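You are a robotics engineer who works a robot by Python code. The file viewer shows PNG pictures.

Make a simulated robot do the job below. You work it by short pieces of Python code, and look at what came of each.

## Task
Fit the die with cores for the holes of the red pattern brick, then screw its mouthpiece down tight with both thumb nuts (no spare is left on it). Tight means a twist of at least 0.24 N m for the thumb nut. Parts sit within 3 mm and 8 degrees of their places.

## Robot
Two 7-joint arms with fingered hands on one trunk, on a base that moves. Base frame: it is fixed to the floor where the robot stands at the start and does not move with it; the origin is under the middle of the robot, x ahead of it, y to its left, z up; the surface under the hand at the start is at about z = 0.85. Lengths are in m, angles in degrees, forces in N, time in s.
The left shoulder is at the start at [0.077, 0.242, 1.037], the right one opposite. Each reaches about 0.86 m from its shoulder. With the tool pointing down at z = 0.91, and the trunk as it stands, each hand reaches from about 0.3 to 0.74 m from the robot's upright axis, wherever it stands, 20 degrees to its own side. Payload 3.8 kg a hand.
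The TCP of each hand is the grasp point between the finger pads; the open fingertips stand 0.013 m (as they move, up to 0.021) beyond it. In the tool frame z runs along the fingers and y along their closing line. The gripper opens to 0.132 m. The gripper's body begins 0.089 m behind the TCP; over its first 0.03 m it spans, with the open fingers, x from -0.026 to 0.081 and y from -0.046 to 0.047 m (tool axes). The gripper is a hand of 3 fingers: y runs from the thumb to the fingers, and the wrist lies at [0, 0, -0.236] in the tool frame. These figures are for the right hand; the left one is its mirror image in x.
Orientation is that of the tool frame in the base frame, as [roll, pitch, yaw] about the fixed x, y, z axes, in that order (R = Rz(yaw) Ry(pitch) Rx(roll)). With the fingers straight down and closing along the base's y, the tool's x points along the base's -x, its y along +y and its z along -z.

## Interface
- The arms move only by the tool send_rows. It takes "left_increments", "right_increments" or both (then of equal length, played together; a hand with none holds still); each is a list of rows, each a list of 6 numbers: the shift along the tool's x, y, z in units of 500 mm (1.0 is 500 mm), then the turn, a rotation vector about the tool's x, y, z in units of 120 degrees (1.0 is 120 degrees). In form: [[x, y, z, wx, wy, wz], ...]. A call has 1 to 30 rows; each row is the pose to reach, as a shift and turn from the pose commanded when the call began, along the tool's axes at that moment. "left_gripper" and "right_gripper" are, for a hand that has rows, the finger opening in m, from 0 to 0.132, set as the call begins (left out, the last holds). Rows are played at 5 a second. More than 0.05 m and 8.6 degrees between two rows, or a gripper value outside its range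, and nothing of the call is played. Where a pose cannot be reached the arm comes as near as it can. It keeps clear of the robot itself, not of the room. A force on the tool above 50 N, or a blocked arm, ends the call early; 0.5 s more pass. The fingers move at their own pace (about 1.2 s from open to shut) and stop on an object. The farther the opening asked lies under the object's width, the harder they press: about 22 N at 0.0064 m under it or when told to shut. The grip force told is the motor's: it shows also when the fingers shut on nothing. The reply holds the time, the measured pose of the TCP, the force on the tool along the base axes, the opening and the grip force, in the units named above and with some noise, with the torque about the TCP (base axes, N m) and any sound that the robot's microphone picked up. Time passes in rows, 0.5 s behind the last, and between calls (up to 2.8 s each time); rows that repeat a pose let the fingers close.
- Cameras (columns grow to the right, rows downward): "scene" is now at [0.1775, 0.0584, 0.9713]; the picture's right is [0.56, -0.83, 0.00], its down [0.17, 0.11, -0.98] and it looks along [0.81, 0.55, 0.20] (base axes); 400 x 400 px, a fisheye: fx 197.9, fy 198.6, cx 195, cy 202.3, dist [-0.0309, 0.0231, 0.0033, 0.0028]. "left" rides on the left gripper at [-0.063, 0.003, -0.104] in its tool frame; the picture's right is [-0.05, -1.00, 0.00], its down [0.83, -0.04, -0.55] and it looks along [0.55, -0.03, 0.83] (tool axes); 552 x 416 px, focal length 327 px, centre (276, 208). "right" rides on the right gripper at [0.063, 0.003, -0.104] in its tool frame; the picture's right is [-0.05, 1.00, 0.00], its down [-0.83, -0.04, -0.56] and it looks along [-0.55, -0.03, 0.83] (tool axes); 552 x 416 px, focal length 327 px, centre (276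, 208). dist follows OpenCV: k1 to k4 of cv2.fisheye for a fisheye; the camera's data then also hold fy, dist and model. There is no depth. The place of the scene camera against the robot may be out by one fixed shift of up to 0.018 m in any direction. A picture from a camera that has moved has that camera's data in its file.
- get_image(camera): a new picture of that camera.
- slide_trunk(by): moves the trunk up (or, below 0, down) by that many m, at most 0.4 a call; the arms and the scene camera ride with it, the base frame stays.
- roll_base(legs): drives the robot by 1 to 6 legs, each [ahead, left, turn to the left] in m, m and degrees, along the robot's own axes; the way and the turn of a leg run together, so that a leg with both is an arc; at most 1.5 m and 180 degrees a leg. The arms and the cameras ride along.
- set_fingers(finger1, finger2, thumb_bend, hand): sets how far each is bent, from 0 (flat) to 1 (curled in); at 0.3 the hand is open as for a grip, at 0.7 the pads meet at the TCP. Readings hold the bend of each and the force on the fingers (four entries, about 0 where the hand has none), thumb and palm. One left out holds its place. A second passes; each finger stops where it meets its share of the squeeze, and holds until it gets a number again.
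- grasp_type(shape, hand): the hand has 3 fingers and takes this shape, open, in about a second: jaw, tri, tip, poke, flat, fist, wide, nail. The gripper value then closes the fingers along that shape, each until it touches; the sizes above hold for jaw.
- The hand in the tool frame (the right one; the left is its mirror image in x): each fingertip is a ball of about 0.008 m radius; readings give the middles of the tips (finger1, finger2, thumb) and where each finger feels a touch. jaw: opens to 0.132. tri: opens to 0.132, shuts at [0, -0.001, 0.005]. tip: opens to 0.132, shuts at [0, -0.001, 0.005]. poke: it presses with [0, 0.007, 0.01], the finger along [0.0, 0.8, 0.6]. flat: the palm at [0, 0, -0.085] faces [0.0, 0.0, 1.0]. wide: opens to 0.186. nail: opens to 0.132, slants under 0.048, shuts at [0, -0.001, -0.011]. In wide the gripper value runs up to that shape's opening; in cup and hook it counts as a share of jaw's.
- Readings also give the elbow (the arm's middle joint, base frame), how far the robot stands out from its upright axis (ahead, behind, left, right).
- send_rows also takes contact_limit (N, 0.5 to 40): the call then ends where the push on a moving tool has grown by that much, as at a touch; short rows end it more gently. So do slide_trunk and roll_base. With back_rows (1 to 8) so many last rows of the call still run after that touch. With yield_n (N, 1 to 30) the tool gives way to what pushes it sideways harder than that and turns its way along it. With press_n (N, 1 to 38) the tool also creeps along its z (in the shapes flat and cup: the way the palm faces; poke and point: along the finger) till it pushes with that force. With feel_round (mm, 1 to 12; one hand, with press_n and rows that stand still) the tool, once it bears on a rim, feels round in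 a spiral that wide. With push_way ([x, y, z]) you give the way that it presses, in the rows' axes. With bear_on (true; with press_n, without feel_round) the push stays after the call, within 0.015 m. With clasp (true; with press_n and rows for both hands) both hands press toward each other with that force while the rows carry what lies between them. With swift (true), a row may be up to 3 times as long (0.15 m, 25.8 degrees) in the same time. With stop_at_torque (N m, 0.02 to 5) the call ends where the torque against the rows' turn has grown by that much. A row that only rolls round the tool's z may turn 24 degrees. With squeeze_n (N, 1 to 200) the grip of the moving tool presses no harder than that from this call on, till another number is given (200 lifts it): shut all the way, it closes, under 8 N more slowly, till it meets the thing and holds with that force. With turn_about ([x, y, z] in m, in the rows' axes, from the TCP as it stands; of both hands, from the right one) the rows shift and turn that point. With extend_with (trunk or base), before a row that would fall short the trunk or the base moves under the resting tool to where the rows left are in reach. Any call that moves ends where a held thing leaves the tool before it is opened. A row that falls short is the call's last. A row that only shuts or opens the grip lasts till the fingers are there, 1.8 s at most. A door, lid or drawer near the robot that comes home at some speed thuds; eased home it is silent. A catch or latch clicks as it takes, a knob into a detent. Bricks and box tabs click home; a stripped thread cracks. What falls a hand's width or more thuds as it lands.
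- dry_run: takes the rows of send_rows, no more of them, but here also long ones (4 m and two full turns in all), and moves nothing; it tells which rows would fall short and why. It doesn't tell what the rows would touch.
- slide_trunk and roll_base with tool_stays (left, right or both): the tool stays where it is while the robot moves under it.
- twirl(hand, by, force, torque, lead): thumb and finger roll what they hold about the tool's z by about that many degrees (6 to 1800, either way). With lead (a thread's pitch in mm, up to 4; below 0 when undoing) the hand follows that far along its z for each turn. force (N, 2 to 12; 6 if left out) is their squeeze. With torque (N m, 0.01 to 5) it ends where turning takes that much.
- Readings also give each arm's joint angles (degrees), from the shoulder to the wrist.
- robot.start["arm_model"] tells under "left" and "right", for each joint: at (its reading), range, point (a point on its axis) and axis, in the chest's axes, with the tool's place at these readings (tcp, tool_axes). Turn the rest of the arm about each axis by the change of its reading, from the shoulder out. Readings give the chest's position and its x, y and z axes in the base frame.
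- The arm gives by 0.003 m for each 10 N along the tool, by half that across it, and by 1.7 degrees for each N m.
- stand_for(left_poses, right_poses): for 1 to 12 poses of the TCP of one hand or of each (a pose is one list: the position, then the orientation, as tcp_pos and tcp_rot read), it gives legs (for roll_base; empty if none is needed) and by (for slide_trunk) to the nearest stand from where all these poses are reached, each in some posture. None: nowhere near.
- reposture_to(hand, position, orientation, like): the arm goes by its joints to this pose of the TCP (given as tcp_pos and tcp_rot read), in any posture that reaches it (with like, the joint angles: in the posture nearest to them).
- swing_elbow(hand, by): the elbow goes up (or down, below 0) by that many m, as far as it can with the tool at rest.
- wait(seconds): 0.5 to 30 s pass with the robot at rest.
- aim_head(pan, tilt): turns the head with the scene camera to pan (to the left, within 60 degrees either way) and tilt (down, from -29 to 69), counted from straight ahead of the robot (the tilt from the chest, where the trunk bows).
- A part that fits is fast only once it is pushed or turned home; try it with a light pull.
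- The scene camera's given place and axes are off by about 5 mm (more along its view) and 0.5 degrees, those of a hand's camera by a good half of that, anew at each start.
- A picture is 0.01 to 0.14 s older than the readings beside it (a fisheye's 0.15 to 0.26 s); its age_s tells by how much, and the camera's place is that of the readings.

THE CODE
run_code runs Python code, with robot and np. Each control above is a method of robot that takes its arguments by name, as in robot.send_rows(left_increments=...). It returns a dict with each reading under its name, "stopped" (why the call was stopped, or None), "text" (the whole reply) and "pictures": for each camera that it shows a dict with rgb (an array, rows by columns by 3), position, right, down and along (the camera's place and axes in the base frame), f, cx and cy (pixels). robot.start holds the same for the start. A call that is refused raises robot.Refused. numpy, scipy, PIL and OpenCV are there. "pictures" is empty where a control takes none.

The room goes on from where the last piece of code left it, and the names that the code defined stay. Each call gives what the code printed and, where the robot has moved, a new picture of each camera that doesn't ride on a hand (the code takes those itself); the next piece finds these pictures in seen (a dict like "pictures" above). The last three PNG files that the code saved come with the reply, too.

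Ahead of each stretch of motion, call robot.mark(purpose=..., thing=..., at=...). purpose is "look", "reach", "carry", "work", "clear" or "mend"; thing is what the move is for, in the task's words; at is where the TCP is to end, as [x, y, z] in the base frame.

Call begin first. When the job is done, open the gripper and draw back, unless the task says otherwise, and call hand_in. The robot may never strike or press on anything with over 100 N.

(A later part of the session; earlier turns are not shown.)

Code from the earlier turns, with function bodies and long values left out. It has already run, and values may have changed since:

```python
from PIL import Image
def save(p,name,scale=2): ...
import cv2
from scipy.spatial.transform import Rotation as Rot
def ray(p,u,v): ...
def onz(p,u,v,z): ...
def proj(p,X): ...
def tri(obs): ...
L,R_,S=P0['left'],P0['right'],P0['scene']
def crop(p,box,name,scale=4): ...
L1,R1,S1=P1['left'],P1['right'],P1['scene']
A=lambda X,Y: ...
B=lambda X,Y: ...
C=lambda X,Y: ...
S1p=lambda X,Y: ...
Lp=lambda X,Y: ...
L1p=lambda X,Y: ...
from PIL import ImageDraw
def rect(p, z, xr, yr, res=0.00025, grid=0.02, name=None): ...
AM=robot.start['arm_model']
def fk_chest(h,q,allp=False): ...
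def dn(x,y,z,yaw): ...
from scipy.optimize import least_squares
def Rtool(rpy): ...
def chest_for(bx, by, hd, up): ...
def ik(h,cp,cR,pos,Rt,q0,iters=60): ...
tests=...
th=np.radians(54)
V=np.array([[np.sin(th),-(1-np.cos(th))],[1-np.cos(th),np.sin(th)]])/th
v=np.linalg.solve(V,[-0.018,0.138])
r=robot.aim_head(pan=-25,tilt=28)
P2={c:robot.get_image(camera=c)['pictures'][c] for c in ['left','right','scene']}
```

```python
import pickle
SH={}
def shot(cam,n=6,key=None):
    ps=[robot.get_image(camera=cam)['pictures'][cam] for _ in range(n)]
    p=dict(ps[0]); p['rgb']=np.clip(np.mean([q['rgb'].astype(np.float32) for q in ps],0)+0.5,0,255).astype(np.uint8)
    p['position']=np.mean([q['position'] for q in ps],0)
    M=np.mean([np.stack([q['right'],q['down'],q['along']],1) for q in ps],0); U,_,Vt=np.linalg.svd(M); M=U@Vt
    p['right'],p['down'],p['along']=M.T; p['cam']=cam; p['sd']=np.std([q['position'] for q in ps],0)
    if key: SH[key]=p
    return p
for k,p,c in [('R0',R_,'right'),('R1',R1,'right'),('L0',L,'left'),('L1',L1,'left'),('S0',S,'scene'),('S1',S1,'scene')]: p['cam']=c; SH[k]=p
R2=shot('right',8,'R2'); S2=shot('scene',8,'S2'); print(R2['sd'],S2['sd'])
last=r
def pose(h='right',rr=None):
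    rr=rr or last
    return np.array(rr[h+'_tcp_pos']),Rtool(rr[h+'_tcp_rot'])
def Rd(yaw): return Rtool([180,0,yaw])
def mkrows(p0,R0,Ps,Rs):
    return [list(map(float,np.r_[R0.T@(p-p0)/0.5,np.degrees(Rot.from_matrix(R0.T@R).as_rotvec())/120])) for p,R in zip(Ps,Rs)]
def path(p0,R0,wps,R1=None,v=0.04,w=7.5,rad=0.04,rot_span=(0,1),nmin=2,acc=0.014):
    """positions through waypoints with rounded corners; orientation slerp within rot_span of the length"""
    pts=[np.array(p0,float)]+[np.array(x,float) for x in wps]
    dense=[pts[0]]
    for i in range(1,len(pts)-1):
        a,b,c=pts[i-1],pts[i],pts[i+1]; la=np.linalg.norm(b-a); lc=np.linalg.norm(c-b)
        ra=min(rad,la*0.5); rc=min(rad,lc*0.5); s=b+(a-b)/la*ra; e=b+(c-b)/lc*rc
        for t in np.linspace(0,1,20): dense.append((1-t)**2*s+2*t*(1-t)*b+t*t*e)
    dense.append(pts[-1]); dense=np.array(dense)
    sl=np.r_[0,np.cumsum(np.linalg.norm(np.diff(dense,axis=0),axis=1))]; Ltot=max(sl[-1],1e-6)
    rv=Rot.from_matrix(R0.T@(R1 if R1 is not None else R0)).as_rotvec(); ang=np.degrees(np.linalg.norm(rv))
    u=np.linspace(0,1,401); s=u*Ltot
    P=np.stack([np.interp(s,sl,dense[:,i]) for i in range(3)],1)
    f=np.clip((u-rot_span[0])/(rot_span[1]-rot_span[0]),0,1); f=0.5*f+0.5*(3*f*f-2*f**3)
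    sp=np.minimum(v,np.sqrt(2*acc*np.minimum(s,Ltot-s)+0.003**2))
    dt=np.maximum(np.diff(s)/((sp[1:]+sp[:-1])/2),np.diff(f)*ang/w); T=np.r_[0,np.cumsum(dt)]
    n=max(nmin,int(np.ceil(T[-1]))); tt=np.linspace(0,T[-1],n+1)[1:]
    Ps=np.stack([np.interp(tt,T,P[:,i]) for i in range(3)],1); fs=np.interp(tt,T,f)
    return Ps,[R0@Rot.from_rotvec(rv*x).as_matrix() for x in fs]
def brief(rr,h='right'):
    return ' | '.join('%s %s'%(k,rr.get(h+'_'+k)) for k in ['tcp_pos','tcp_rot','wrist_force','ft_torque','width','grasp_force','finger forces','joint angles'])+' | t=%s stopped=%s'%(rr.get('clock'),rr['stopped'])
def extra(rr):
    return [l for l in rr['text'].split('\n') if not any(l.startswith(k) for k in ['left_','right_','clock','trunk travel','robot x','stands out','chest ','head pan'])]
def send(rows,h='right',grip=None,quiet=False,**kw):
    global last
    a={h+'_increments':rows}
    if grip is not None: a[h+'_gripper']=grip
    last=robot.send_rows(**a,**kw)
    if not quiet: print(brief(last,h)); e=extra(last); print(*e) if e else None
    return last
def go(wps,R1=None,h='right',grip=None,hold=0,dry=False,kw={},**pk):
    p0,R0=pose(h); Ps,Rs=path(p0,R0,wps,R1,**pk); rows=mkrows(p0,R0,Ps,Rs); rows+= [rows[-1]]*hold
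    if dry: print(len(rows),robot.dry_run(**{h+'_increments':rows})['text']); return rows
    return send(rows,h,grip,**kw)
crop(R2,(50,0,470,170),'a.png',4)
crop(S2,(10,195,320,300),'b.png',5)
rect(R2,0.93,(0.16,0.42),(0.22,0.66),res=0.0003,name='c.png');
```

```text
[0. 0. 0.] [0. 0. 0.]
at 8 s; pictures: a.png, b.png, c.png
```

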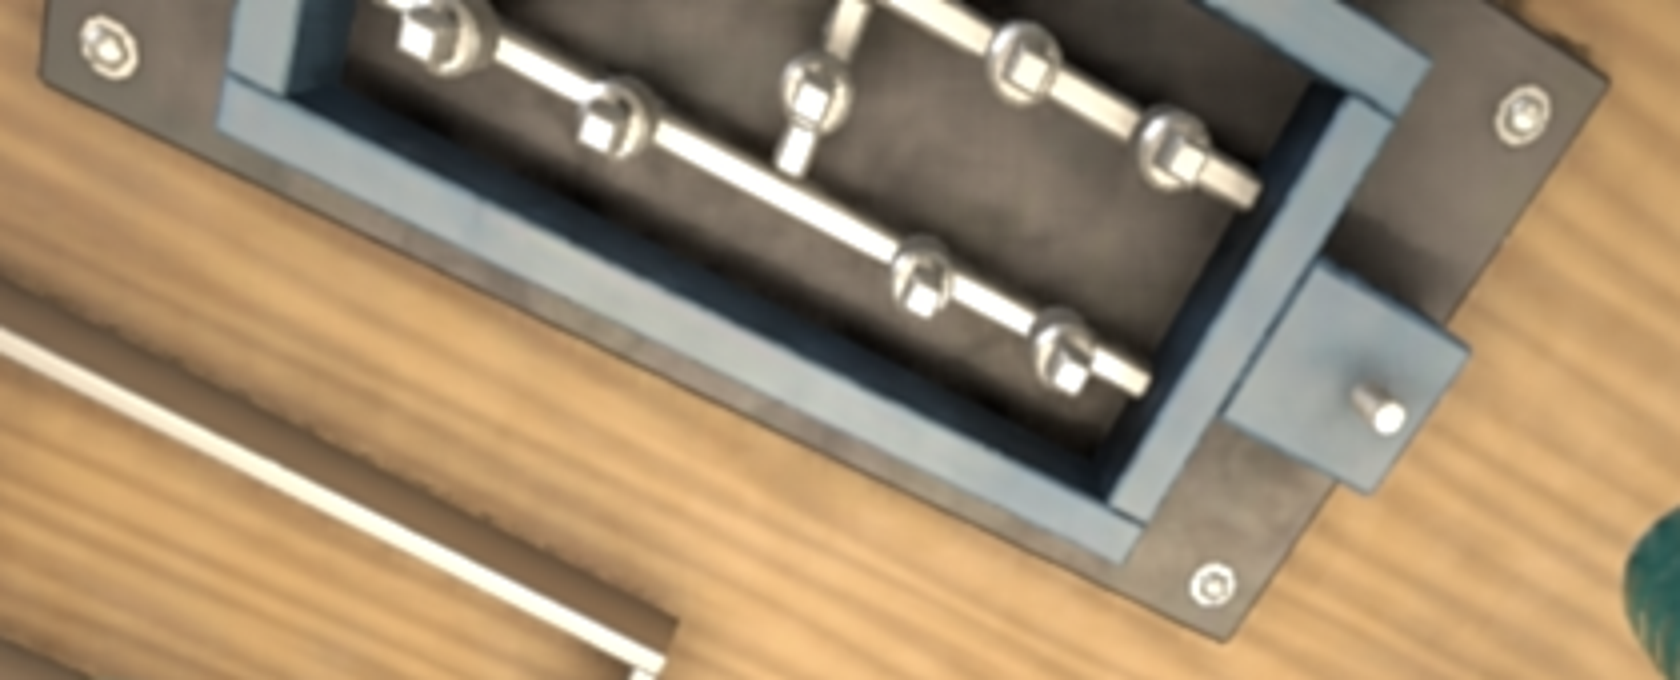

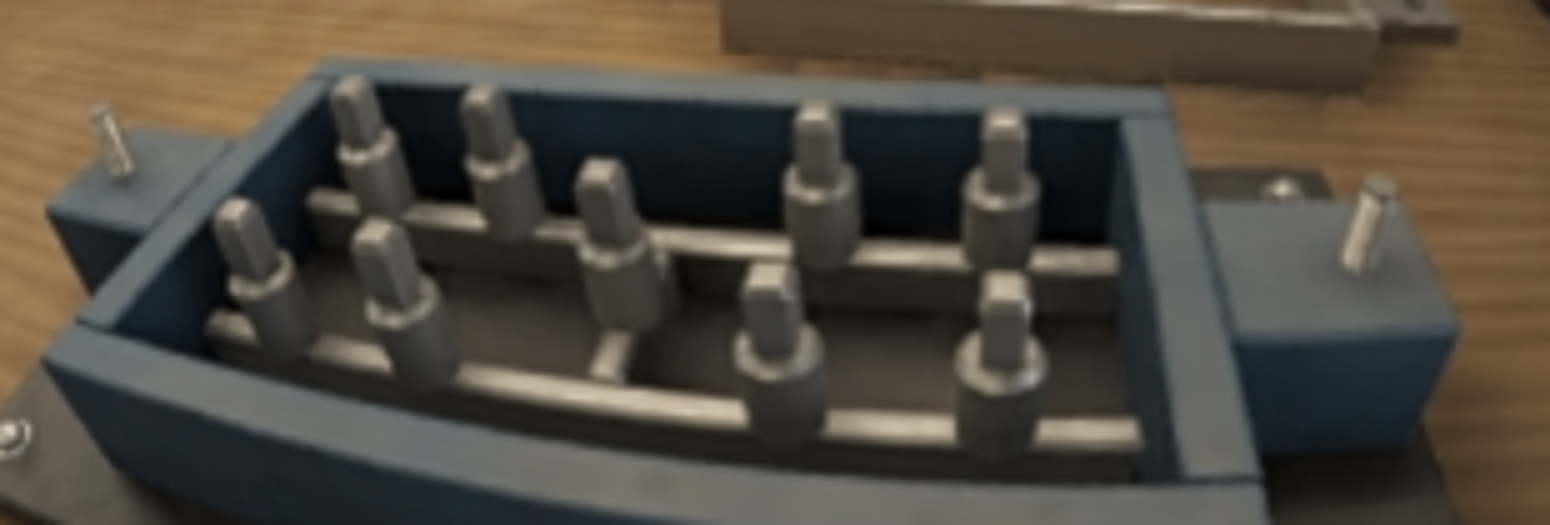

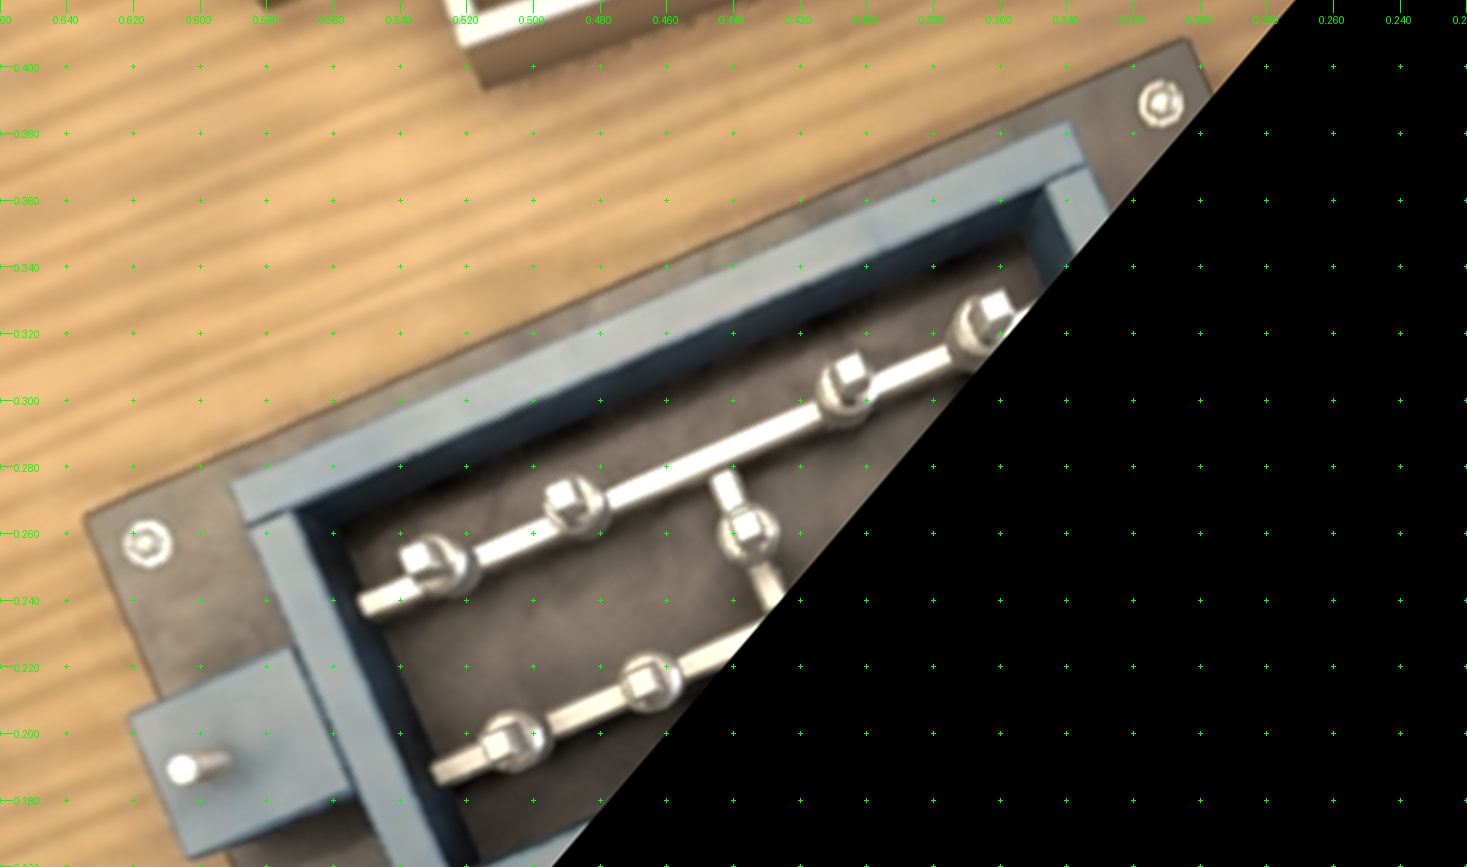

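```python
robot.mark(purpose="reach",thing="slot core",at=[0.642,-0.015,0.888])
go([[0.56,0.09,1.04],[0.642,-0.015,0.965]],Rd(230.8),dry=True,rad=0.1)
go([[0.56,0.09,1.04],[0.642,-0.015,0.965]],Rd(230.8),grip=0.044,rad=0.1)
R3=shot('right',4,'R3'); save(R3,'a.png'); print(last['right_fingertips'],last['right_bend'],last['right_elbow'],last['chest position'],R3['position'])
rect(R3,0.899,(0.56,0.78),(-0.1,0.16),name='b.png');
```

```text
20 every row is in reach
right fingertips at the last pose, as now bent (base frame): [[0.577, 0.022, 0.962], [0.592, 0.04, 0.962], [0.7, -0.063, 0.963]]
tcp_pos [0.6423, -0.0157, 0.9666] | tcp_rot [179.9, 0.0, -129.0] | wrist_force [-0.6, -0.7, -0.5] | ft_torque [0.01, -0.02, 0.01] | width 0.0433 | grasp_force 0.0 | finger forces [0.0, 0.0, 0.0, 0.0, 0.0, 0.1] | joint angles [75.3, 120.2, -89.0, 97.9, 110.6, -69.6, -98.2] | t=12.8 stopped=None
right joints allow a turn about the tool's z of: [270.0, -70.0]
[[0.0123, 0.0303, 0.0052], [-0.0119, 0.0293, 0.0053], [0.0002, -0.031, 0.0043]] [0.57, 0.57, 0.57] [0.4157, -0.1881, 1.2997] [-0.0229, 0.1302, 1.1781] [ 0.5999 -0.0599  1.07  ]
at 13 s; pictures: scene, a.png, b.png
```

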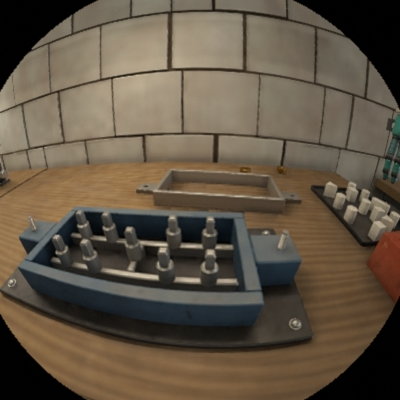

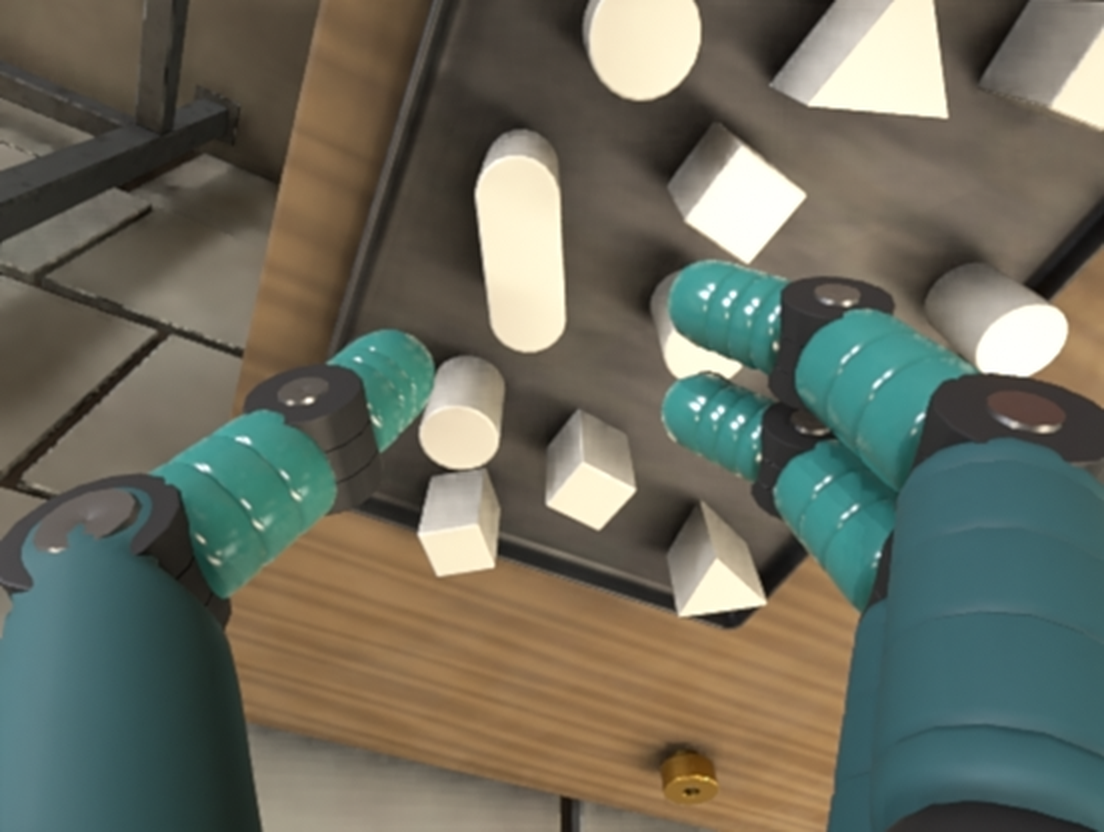

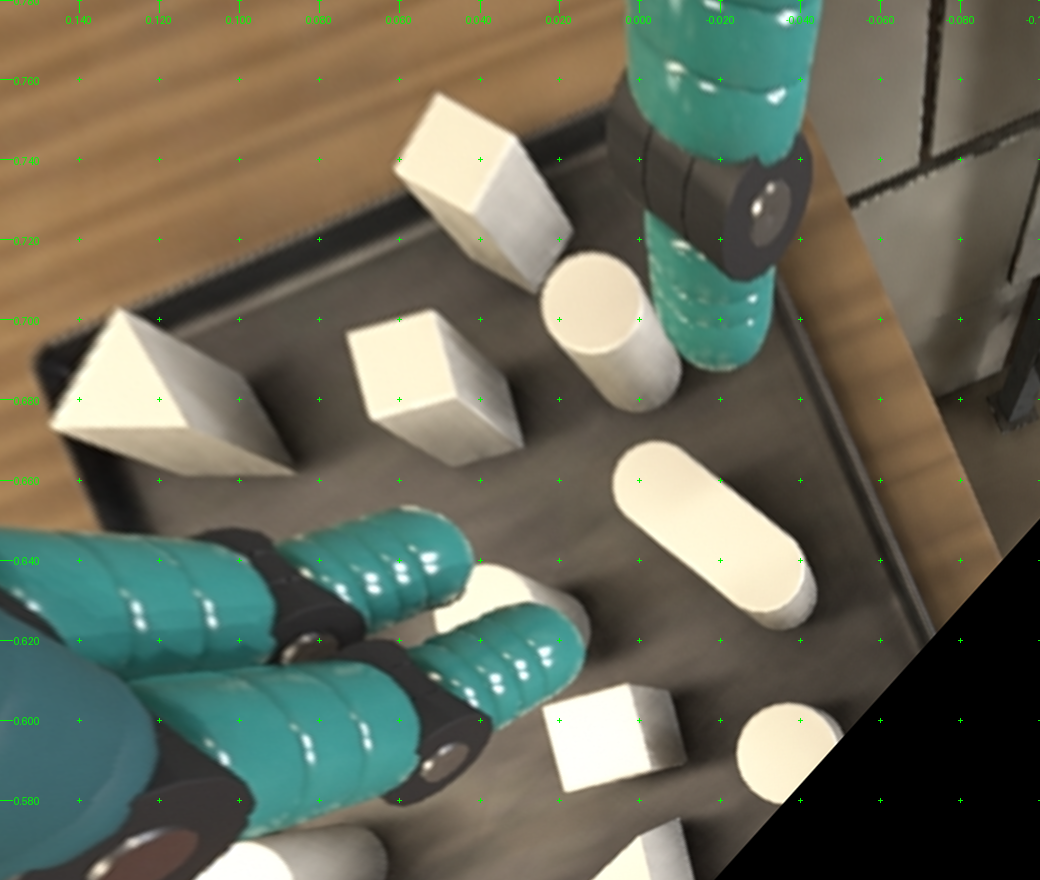

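```python
tips3=np.array(last['right_fingertips']); tips0=np.array(robot.start['right_fingertips'])
p,Rm=pose()
Rc=np.stack([R3['right'],R3['down'],R3['along']],1)
print(Rm.T@(R3['position']-p)); print((Rm.T@Rc).T)
# nominal mount in the tool frame
MT=np.array([0.063,0.003,-0.104]); MR=Rm.T@Rc
Ms=[];Ts=[]
for pic,rr in [(R_,robot.start),(R2,r),(R3,last)]:
    p,Rm=pose('right',rr); Ms.append(Rm.T@np.stack([pic['right'],pic['down'],pic['along']],1)); Ts.append(Rm.T@(pic['position']-p))
print(np.array(Ts)); print([np.round(Rot.from_matrix(Ms[0].T@m).as_rotvec(degrees=True),2) for m in Ms])
U,_,Vt=np.linalg.svd(np.mean(Ms,0)); MR=U@Vt; print(MR.T)
def toolcam(T=None,Rr=None):
    T=MT if T is None else T; Rr=MR if Rr is None else Rr
    return dict(position=T,right=Rr[:,0],down=Rr[:,1],along=Rr[:,2],f=327.2,cx=276.,cy=208.)
def ball_outline(cam,c,rad,n=60):
    d=c-cam['position']; D=np.linalg.norm(d); d=d/D; a=np.cross(d,[1,0,0]); a/=np.linalg.norm(a); b=np.cross(d,a)
    t=np.linspace(0,2*np.pi,n,endpoint=False); rr=rad*np.sqrt(1-(rad/D)**2)
    return proj(cam,c-d*rad**2/D+rr*(np.outer(np.cos(t),a)+np.outer(np.sin(t),b)))
def overlay(pic,curves,box,name,scale=4,col=(255,0,0)):
    im=Image.fromarray(pic['rgb']).crop(box); im=im.resize((im.width*scale,im.height*scale),Image.BICUBIC); d=ImageDraw.Draw(im)
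    for c in curves:
        for u,v in c:
            x,y=(u-box[0])*scale,(v-box[1])*scale; d.ellipse([x-1,y-1,x+1,y+1],fill=col)
    im.save(name)
overlay(R3,[ball_outline(toolcam(),c,0.008) for c in tips3],(100,100,480,300),'a.png')
overlay(R2,[ball_outline(toolcam(),c,0.008) for c in tips0],(0,100,552,300),'b.png',3)
```

```text
[ 0.061   0.0053 -0.1034]
[[-0.0528  0.9986 -0.0012]
 [-0.8294 -0.0446 -0.5569]
 [-0.5562 -0.0284  0.8306]]
[[ 0.063   0.0032 -0.1041]
 [ 0.0647  0.0029 -0.1052]
 [ 0.061   0.0053 -0.1034]]
[array([0., 0., 0.]), array([-0.01, -0.21, -0.01]), array([-0.07, -0.09,  0.09])]
[[-0.052   0.9986 -0.0004]
 [-0.8299 -0.0434 -0.5563]
 [-0.5555 -0.0286  0.831 ]]
at 13 s; pictures: a.png, b.png
```

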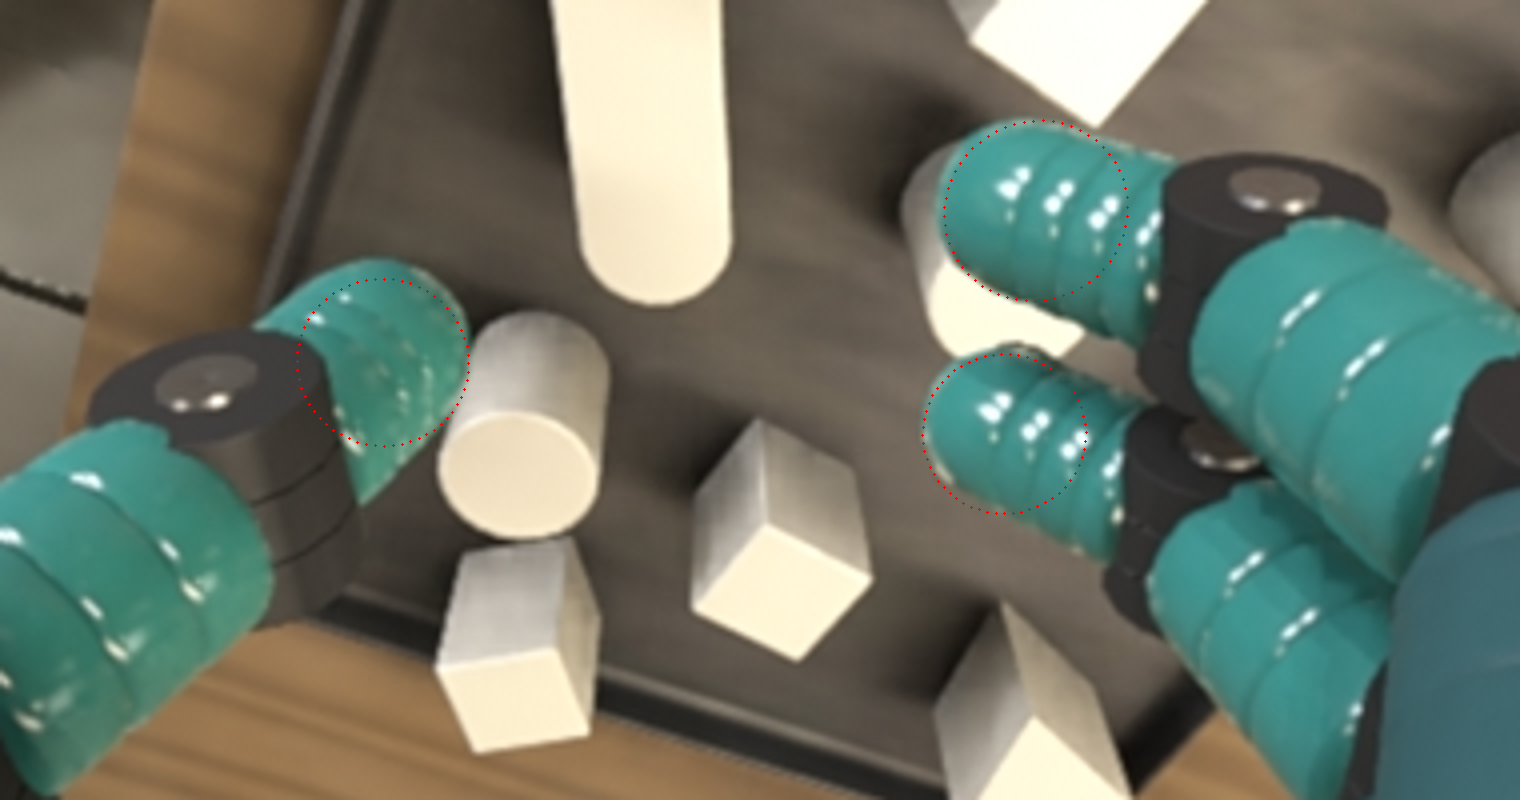

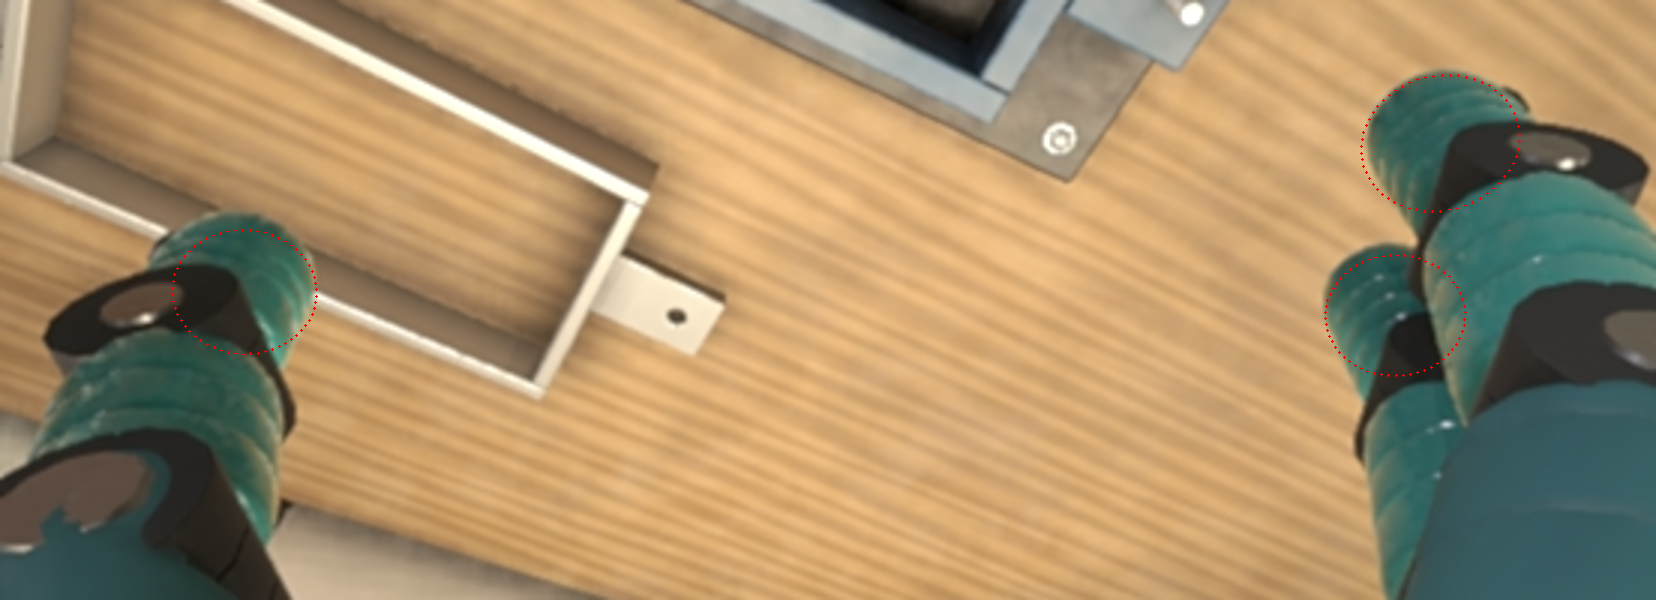

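```python
def tcp_from_cam(pic):
    Rc=np.stack([pic['right'],pic['down'],pic['along']],1); Rm=Rc@MR.T
    return pic['position']-Rm@MT,Rm
MR=Ms[0].copy(); U,_,Vt=np.linalg.svd(MR); MR=U@Vt; MT=Ts[0].copy()
def show_tcp(pic):
    p,Rm=tcp_from_cam(pic); print('cam->tcp',p,np.round(Rot.from_matrix(Rm).as_euler('xyz',degrees=True),2),pic['age_s'])
show_tcp(R3); show_tcp(shot('right',1))
last=robot.wait(seconds=0.5); print(brief(last),last['chest position'],last['robot x, y, heading'])
R3b=shot('right',1,'R3b'); show_tcp(R3b)
g=lambda p: cv2.cvtColor(p['rgb'],cv2.COLOR_RGB2GRAY).astype(np.float32)
print(cv2.phaseCorrelate(g(R3)[40:200,200:320],g(R3b)[40:200,200:320]))
```

```text
cam->tcp [ 0.6421 -0.0129  0.966 ] [ 179.92    0.07 -129.13] 0.039
cam->tcp [ 0.6421 -0.0129  0.966 ] [ 179.92    0.07 -129.13] 0.039
tcp_pos [0.6421, -0.0154, 0.9668] | tcp_rot [180.0, 0.0, -129.0] | wrist_force [1.1, 0.6, 0.7] | ft_torque [0.01, 0.0, 0.01] | width 0.0433 | grasp_force 0.0 | finger forces [0.0, 0.0, 0.0, 0.1, 0.0, 0.0] | joint angles [75.3, 120.2, -89.0, 98.0, 110.4, -69.6, -98.0] | t=13.3 stopped=None [-0.023, 0.1303, 1.1781] [-0.0184, 0.1442, 52.6]
cam->tcp [ 0.642  -0.0126  0.9662] [-179.96    0.07 -129.12] 0.048
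((-0.2684812013552431, -0.23875330232223746), 1.0259539598226548)
at 13 s; pictures: scene
```

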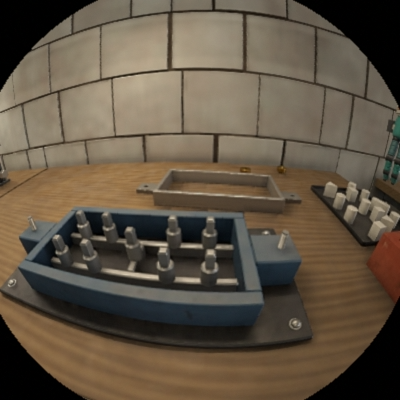

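```python
from scipy.ndimage import map_coordinates, gaussian_filter
def attach(pic,rr):
    pic['tp'],pic['tR']=pose('right',rr); return pic
attach(SH['R0'],robot.start); attach(SH['R2'],r); attach(SH['R3'],last); attach(SH['R3b'],last)
SH['R1']['tp']=np.array([0.4399,-0.0165,1.2111]); SH['R1']['tR']=Rtool([-179.8,0,179.9])
def camof(pic,dm=np.zeros(6),src='cam'):
    """camera with mount correction dm (tool-frame shift, rotvec); src: pose from picture or TCP reading"""
    p,Rm=tcp_from_cam(pic)
    if src=='tcp': p=pic['tp']
    Rc=Rm@Rot.from_rotvec(dm[3:]).as_matrix()@MR
    return dict(position=p+Rm@(MT+dm[:3]),right=Rc[:,0],down=Rc[:,1],along=Rc[:,2],f=327.2,cx=276.,cy=208.,rgb=pic['rgb'])
def outline(kind,sz,n=48):
    if kind=='r':
        t=np.linspace(0,2*np.pi,n,endpoint=False); N=np.stack([np.cos(t),np.sin(t)],1); return N*sz[0]/2,N
    if kind in 'st':
        k=4 if kind=='s' else 3; ap=sz[0]/2/np.tan(np.pi/k); P=[];N=[]
        for i in range(k):
            a=2*np.pi*i/k; nn=np.array([np.cos(a),np.sin(a)]); tt=np.array([-nn[1],nn[0]])
            for s in np.linspace(-0.38,0.38,n//k): P.append(nn*ap+tt*s*sz[0]); N.append(nn)
        return np.array(P),np.array(N)
    if kind=='o':
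        w,l=sz; P=[];N=[]
        for sg in (1,-1):
            for s in np.linspace(-1,1,n//4): P.append([s*(l-w)/2,sg*w/2]); N.append([0,sg])
            for a in np.linspace(-1.4,1.4,n//4): nn=np.array([sg*np.cos(a),np.sin(a)]); P.append(nn*w/2+[sg*(l-w)/2,0]); N.append(nn)
        return np.array(P),np.array(N,float)
def place(kind,sz,x,y,z,yaw):
    P,N=outline(kind,sz); c,s=np.cos(np.radians(yaw)),np.sin(np.radians(yaw)); M=np.array([[c,-s],[s,c]])
    return np.c_[P@M.T+[x,y],np.full(len(P),z)],np.c_[N@M.T,np.zeros(len(P))]
def prep(pic):
    if 'g' not in pic:
        f=pic['rgb'].astype(np.float32); pic['g']=gaussian_filter(f.mean(2),0.6)
        pic['teal']=cv2.dilate(((f[...,1]-f[...,0])>18).astype(np.uint8),np.ones((7,7),np.uint8))
    return pic
def edges(pic,cam,X,N,rng=3,pol=-1,thr=4):
    prep(pic); uv=proj(cam,X); T=np.cross(N,[0,0,1.]) if N.ndim==2 else None
    t=proj(cam,X+T*1e-4)-uv; t/=np.linalg.norm(t,axis=1)[:,None]; n=np.stack([t[:,1],-t[:,0]],1)
    n*=np.sign(np.sum(n*(proj(cam,X+N*1e-4)-uv),1))[:,None]
    s=np.arange(-rng-0.5,rng+0.51,0.25); Q=uv[:,None]+s[None,:,None]*n[:,None]-0.5
    G=map_coordinates(pic['g'],[Q[...,1],Q[...,0]],order=3,mode='nearest'); D=(G[:,4:]-G[:,:-4]); D=D*pol if pol else np.abs(D); sd=s[2:-2]
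    i=np.argmax(D,1); ok=(i>0)&(i<D.shape[1]-1)&(D.max(1)>thr); i=np.clip(i,1,D.shape[1]-2); ar=np.arange(len(i))
    a,b,c=D[ar,i-1],D[ar,i],D[ar,i+1]; off=sd[i]+0.25*np.clip(0.5*(a-c)/np.minimum(a-2*b+c,-1e-6),-1,1)
    H,W=pic['g'].shape; ok&=(uv[:,0]>4)&(uv[:,0]<W-4)&(uv[:,1]>4)&(uv[:,1]<H-4)
    ui=np.clip(uv.astype(int),0,[W-1,H-1]); ok&=pic['teal'][ui[:,1],ui[:,0]]==0
    return uv+off[:,None]*n,n,ok
def fit1(pic,cam,kind,sz,x,y,z,yaw,rngs=(8,4,2,2),free_size=False):
    par=np.array([x,y,yaw,1.0])
    for rg in rngs:
        X,N=place(kind,np.array(sz)*par[3],par[0],par[1],z,par[2]); E,n,ok=edges(pic,cam,X,N,rg)
        if ok.sum()<12: return None
        f=lambda q:np.r_[np.sum((proj(cam,place(kind,np.array(sz)*q[3],q[0],q[1],z,q[2])[0])-E)*n,1)[ok],(q[2]-yaw)*0.01,(q[3]-1)*(1 if free_size and rg<=2 else 1000)]
        o=least_squares(f,par,loss='soft_l1',f_scale=0.4,x_scale=[1e-3,1e-3,3,0.05]); par=o.x
    return par,np.sqrt(np.mean(o.fun[:-2]**2)),(E,n,ok)
SZ=dict(s=[0.0228],r=[0.0262],t=[0.0345],o=[0.0225,0.058])
CO=dict(sq1=['s',0.504,0.045,30.3],sq2=['s',0.588,0.013,15.3],sq3=['s',0.683,0.064,15],sq4=['s',0.738,0.050,60.4],r1=['r',0.549,0.103,0],r2=['r',0.611,0.120,0],r3=['r',0.584,-0.035,0],r4=['r',0.620,0.042,0],r5=['r',0.699,0.015,0],slot=['o',0.642,-0.015,50.8],tr1=['t',0.544,0.008,-75],tr2=['t',0.678,0.136,180])
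OBS=[]
for key,off in [('R0',(0,0)),('R1',(0,0)),('R3b',(0.0065,-0.0035))]:
    pic=SH[key]; cam=camof(pic); cur=[]
    for k,(kind,x,y,yaw) in CO.items():
        if key=='R3b' and k in('r2','r4','sq1','tr1'): continue
        o=fit1(pic,cam,kind,SZ[kind],x+off[0],y+off[1],0.899,yaw,rngs=(5,3,2,2),free_size=True)
        if o is None: continue
        print(key,k,o[0],round(o[1],2),o[2][2].sum()); cur.append(o[2][0][o[2][2]])
        if o[1]<0.6: OBS.append((key,k,o[2]))
    if key=='R3b': overlay(pic,cur,(180,0,552,330),'a.png',3)
    if key=='R0': overlay(pic,cur,(190,90,450,330),'b.png',4)
```

```text
R0 sq1 [ 0.5039  0.0469 29.8628  1.038 ] 0.14 48
R0 sq2 [ 0.5882  0.0139 14.1875  1.0591] 0.23 48
R0 sq3 [ 0.6839  0.0638 15.8457  1.0604] 0.1 48
R0 sq4 [ 0.7379  0.0504 61.0331  1.0541] 0.1 46
R0 r1 [ 0.5488  0.1041 -0.0142  1.0132] 0.21 47
R0 r2 [ 0.6116  0.1201 -0.0039  1.0221] 0.31 46
R0 r3 [ 0.5839 -0.0353  0.0009  1.0162] 0.27 47
R0 r4 [0.6198 0.0424 0.014  1.0154] 0.28 45
R0 r5 [0.6995 0.0151 0.0125 1.0331] 0.3 46
R0 slot [ 0.6419 -0.0151 51.19    1.0009] 0.24 46
R0 tr1 [  0.544    0.0082 -76.7045   1.0614] 0.07 48
R0 tr2 [  0.6787   0.1365 179.9385   1.0744] 0.12 48
R1 sq1 [ 0.5026  0.0468 30.2156  1.0641] 0.11 48
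R1 sq2 [ 0.5876  0.0135 14.4571  1.0794] 0.15 48
R1 sq3 [ 0.684   0.0638 15.1779  1.0797] 0.07 48
R1 sq4 [ 0.7385  0.0504 60.1848  1.0641] 0.32 45
R1 r1 [0.5477 0.1045 0.0302 1.041 ] 0.29 47
R1 r2 [ 0.6111  0.1207 -0.0036  1.0457] 0.19 48
R1 r3 [ 0.5833 -0.0361 -0.0027  1.0404] 0.27 46
R1 r4 [ 0.6193  0.0423 -0.0589  1.041 ] 0.32 46
R1 r5 [ 0.6998  0.0146 -0.0525  1.052 ] 0.3 46
R1 slot [ 0.6419 -0.0157 51.6436  1.0205] 0.28 48
R1 tr1 [  0.543    0.0079 -76.5026   1.0935] 0.06 48
R1 tr2 [  0.6786   0.1371 180.4484   1.1072] 0.09 48
R3b sq2 [ 0.5955  0.0109 14.8863  0.9866] 0.11 46
R3b sq3 [ 0.6888  0.0596 15.0467  0.997 ] 0.05 47
R3b sq4 [ 0.7416  0.0464 60.8135  0.9962] 0.22 47
R3b r1 [ 0.557   0.0992 -0.4891  0.9558] 0.25 38
R3b r3 [ 0.5917 -0.0369  0.0134  0.9698] 0.17 32
R3b r5 [0.7042 0.012  0.0065 0.9732] 0.25 44
R3b slot [ 0.6481 -0.0175 51.2517  0.9693] 0.65 42
R3b tr2 [  0.6835   0.1307 180.2224   1.0254] 0.09 45
at 13 s; pictures: b.png, a.png
```

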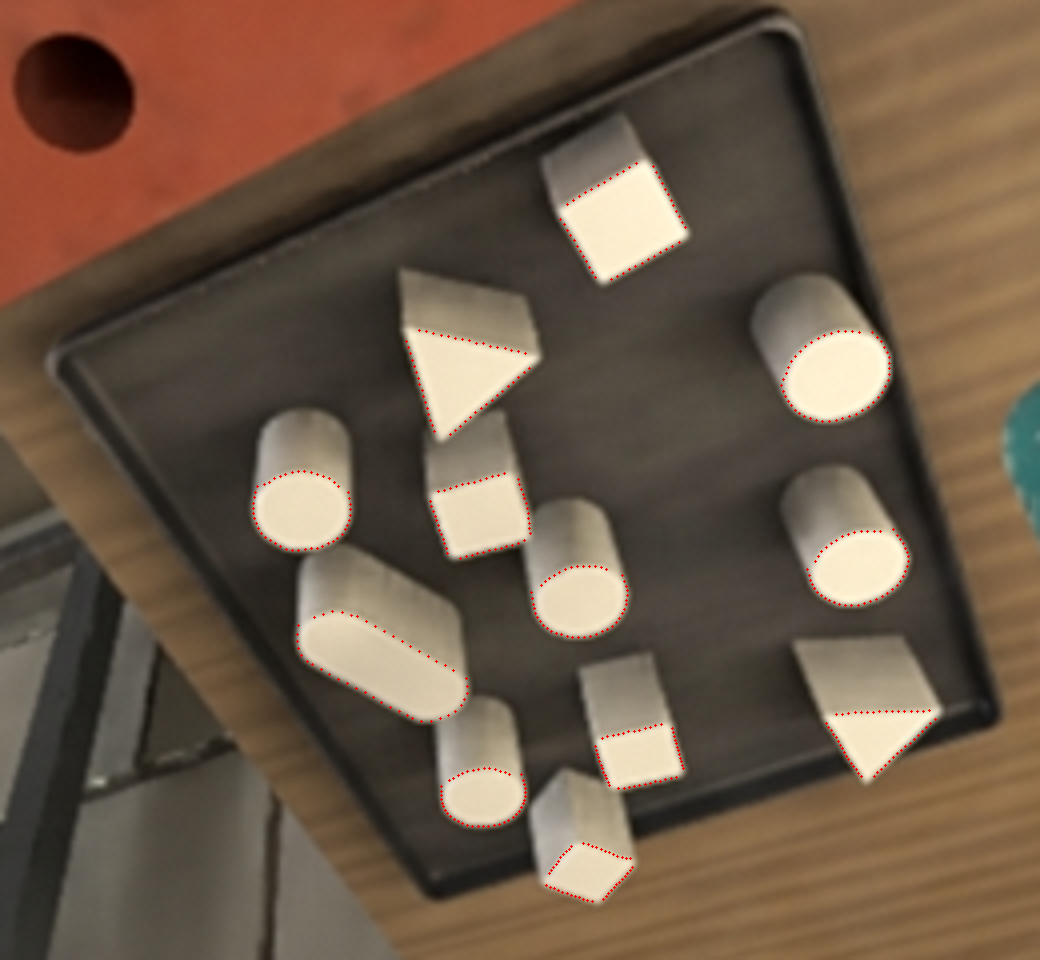

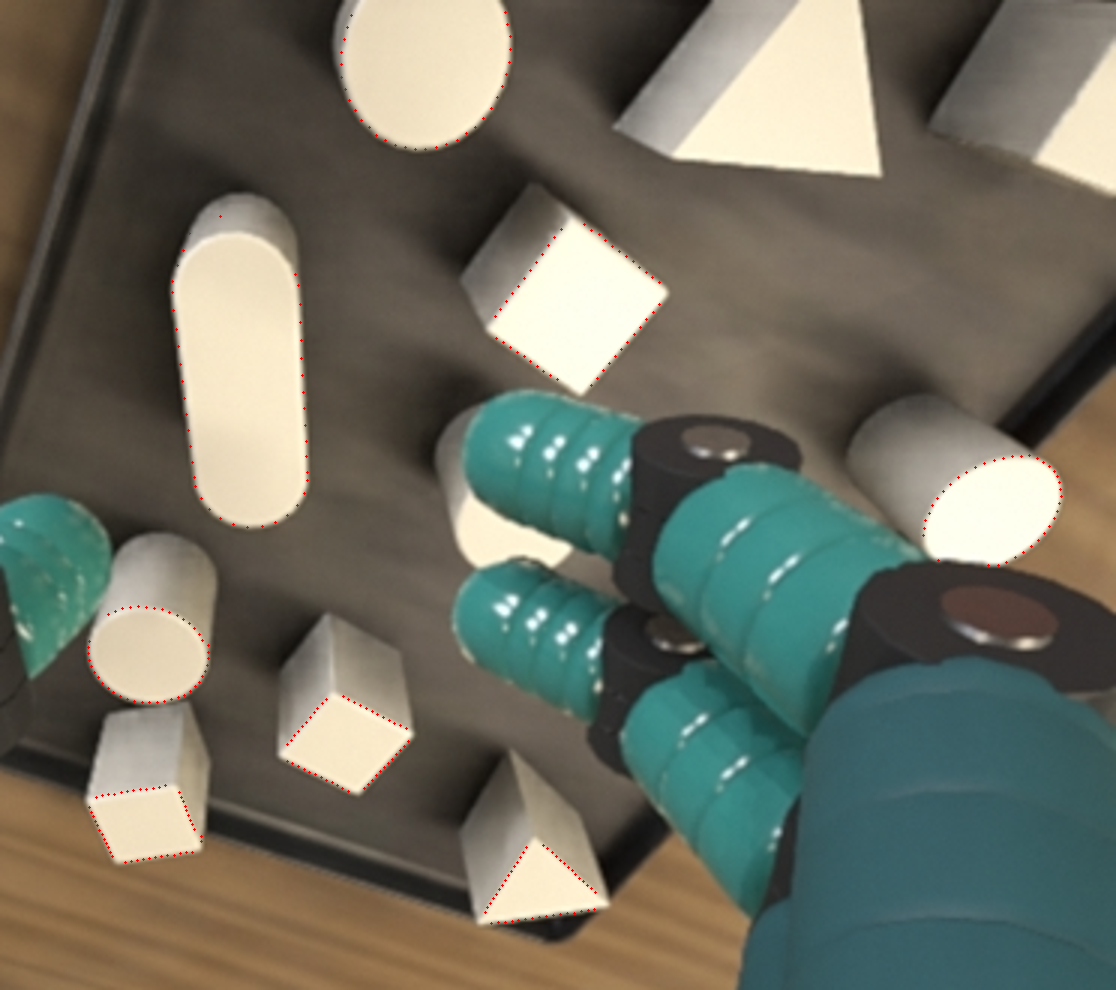

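```python
SZ['o']=[0.021,0.057]
OBS=[o for o in OBS if o[1]!='slot']
for key,off in [('R0',(0,0)),('R1',(0,0)),('R3b',(0.0062,-0.0025))]:
    pic=SH[key]; o=fit1(pic,camof(pic),'o',SZ['o'],0.642+off[0],-0.015+off[1],0.899,51,rngs=(3,3,2),free_size=True); print(o[0],o[1]); OBS.append((key,'slot',o[2]))
names=list(CO); views=['R0','R1','R3b']
def unpack(q):
    return dict(dm=q[:6],z=q[6],sz=dict(s=[q[7]],r=[q[8]],t=[q[9]],o=[q[10],q[11]]),bias=q[12],dv=q[13:13+6*len(views)].reshape(-1,6),ob=q[13+6*len(views):].reshape(-1,3))
def camv(pic,dm,dv,src='cam'):
    c=camof(pic,dm,src); Rv=Rot.from_rotvec(dv[3:]).as_matrix()
    c['position']=c['position']+dv[:3]
    for k in ['right','down','along']: c[k]=Rv@c[k]
    return c
def res(q,src):
    u=unpack(q); out=[]
    cams={k:camv(SH[k],u['dm'],u['dv'][i],src) for i,k in enumerate(views)}
    for key,k,(E,n,ok) in OBS:
        x,y,yaw=u['ob'][names.index(k)]; kind=CO[k][0]
        out.append((np.sum((proj(cams[key],place(kind,u['sz'][kind],x,y,u['z'],yaw)[0])-E)*n,1)+u['bias'])[ok]/0.8)
    out+= [u['dm'][:3]/0.0012,u['dm'][3:]/np.radians(0.3),(u['dv'][:,:3]/0.0012).ravel(),(u['dv'][:,3:]/np.radians(0.1)).ravel()]
    return np.concatenate(out)
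q0=np.r_[np.zeros(6),0.897,0.023,0.026,0.035,0.021,0.057,0.4,np.zeros(6*len(views)),np.array([CO[k][1:] for k in names]).ravel()]
for src in ['cam','tcp']:
    o=least_squares(res,q0,args=(src,),x_scale='jac',loss='soft_l1',f_scale=2); u=unpack(o.x); print(src,o.cost,{k:(np.round(v,4) if k!='sz' else v) for k,v in u.items() if k!='ob'})
    print(dict(zip(names,np.round(u['ob'],4))))
    cam=camof(SH['R3b'],u['dm'],'tcp'); print('slot in hand frame',fit1(SH['R3b'],cam,'o',np.array(u['sz']['o'])+0.0004,0.646,-0.019,u['z'],51,rngs=(4,3,2))[:2])
```

```text
[ 0.6419 -0.0151 51.2189  1.0343] 0.4161747665100276
[ 0.6419 -0.0157 51.7503  1.0518] 0.33296859357790604
[ 0.6484 -0.0172 51.6285  0.9912] 0.7656360385792
cam 55.587641419359436 {'dm': array([ 0.0003,  0.0003, -0.    ,  0.0029, -0.0014, -0.0022]), 'z': np.float64(0.8882), 'sz': {'s': [np.float64(0.023462189115009236)], 'r': [np.float64(0.14754134530898416)], 't': [np.float64(0.03604337351257047)], 'o': [np.float64(0.022480437956874474), np.float64(0.05836540006934136)]}, 'bias': np.float64(0.4871), 'dv': array([[-0.0008, -0.0001, -0.0003, -0.0005, -0.0001,  0.0004],
       [ 0.001 ,  0.0007,  0.0002,  0.0002, -0.0013,  0.    ],
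       [-0.0001, -0.0005,  0.0001, -0.001 ,  0.0007, -0.0001]])}
{'sq1': array([ 0.5076,  0.0485, 30.1831]), 'sq2': array([ 0.595 ,  0.0145, 14.8366]), 'sq3': array([ 0.6942,  0.0665, 15.4345]), 'sq4': array([ 0.7504,  0.0527, 61.0915]), 'r1': array([  0.5538,   0.1078, -79.4696]), 'r2': array([  0.6188,   0.1246, -79.3866]), 'r3': array([ 0.5909, -0.0364, 79.7364]), 'r4': array([  0.6277,   0.0441, -79.4806]), 'r5': array([  0.7107,   0.0159, -79.4528]), 'slot': array([ 0.6512, -0.0153, 51.6009]), 'tr1': array([  0.5493,   0.0086, -76.4376]), 'tr2': array([  0.6883,   0.1418, 180.3551])}
slot in hand frame (array([ 0.6464, -0.0204, 52.6161,  1.    ]), np.float64(0.8739221451202086))
tcp 54.691515535686705 {'dm': array([-0.0002, -0.0002,  0.    ,  0.0032, -0.0013,  0.0016]), 'z': np.float64(0.8885), 'sz': {'s': [np.float64(0.02347664842409493)], 'r': [np.float64(0.14481829551709569)], 't': [np.float64(0.03605852497863998)], 'o': [np.float64(0.02249693016951243), np.float64(0.05840767274226386)]}, 'bias': np.float64(0.4885), 'dv': array([[-0.0004, -0.0004,  0.0001, -0.0005, -0.0004,  0.0002],
       [ 0.0003,  0.0001, -0.0001, -0.0001, -0.0009, -0.0001],
       [ 0.0001,  0.0004, -0.    , -0.0007,  0.0009, -0.0002]])}
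{'sq1': array([ 0.509 ,  0.0471, 29.9565]), 'sq2': array([ 0.5964,  0.0127, 14.6137]), 'sq3': array([ 0.6958,  0.0644, 15.2128]), 'sq4': array([ 0.752 ,  0.0504, 60.8722]), 'r1': array([  0.5555,   0.1063, -79.4933]), 'r2': array([  0.6206,   0.1228, -79.408 ]), 'r3': array([ 0.5921, -0.0381, 79.3099]), 'r4': array([  0.6292,   0.0422, -79.5005]), 'r5': array([  0.7122,   0.0137, -79.4697]), 'slot': array([ 0.6525, -0.0172, 51.3794]), 'tr1': array([  0.5506,   0.007 , -76.662 ]), 'tr2': array([  0.6902,   0.1397, 180.1372])}
Traceback (most recent call last):
  File "code17", line 26, in <module>
    cam=camof(SH['R3b'],u['dm'],'tcp'); print('slot in hand frame',fit1(SH['R3b'],cam,'o',np.array(u['sz']['o'])+0.0004,0.646,-0.019,u['z'],51,rngs=(4,3,2))[:2])
                                                                   ~~~~~~~~~~~~~~~~~~~~~~~~~~~~~~~~~~~~~~~~~~~~~~~~~~~~~~~~~~~~~~~~~~~~~~~~~~~~~~~~~~~~~~~~~^^^^
TypeError: 'NoneType' object is not subscriptable
at 13 s; pictures: none, as the robot has not moved
```

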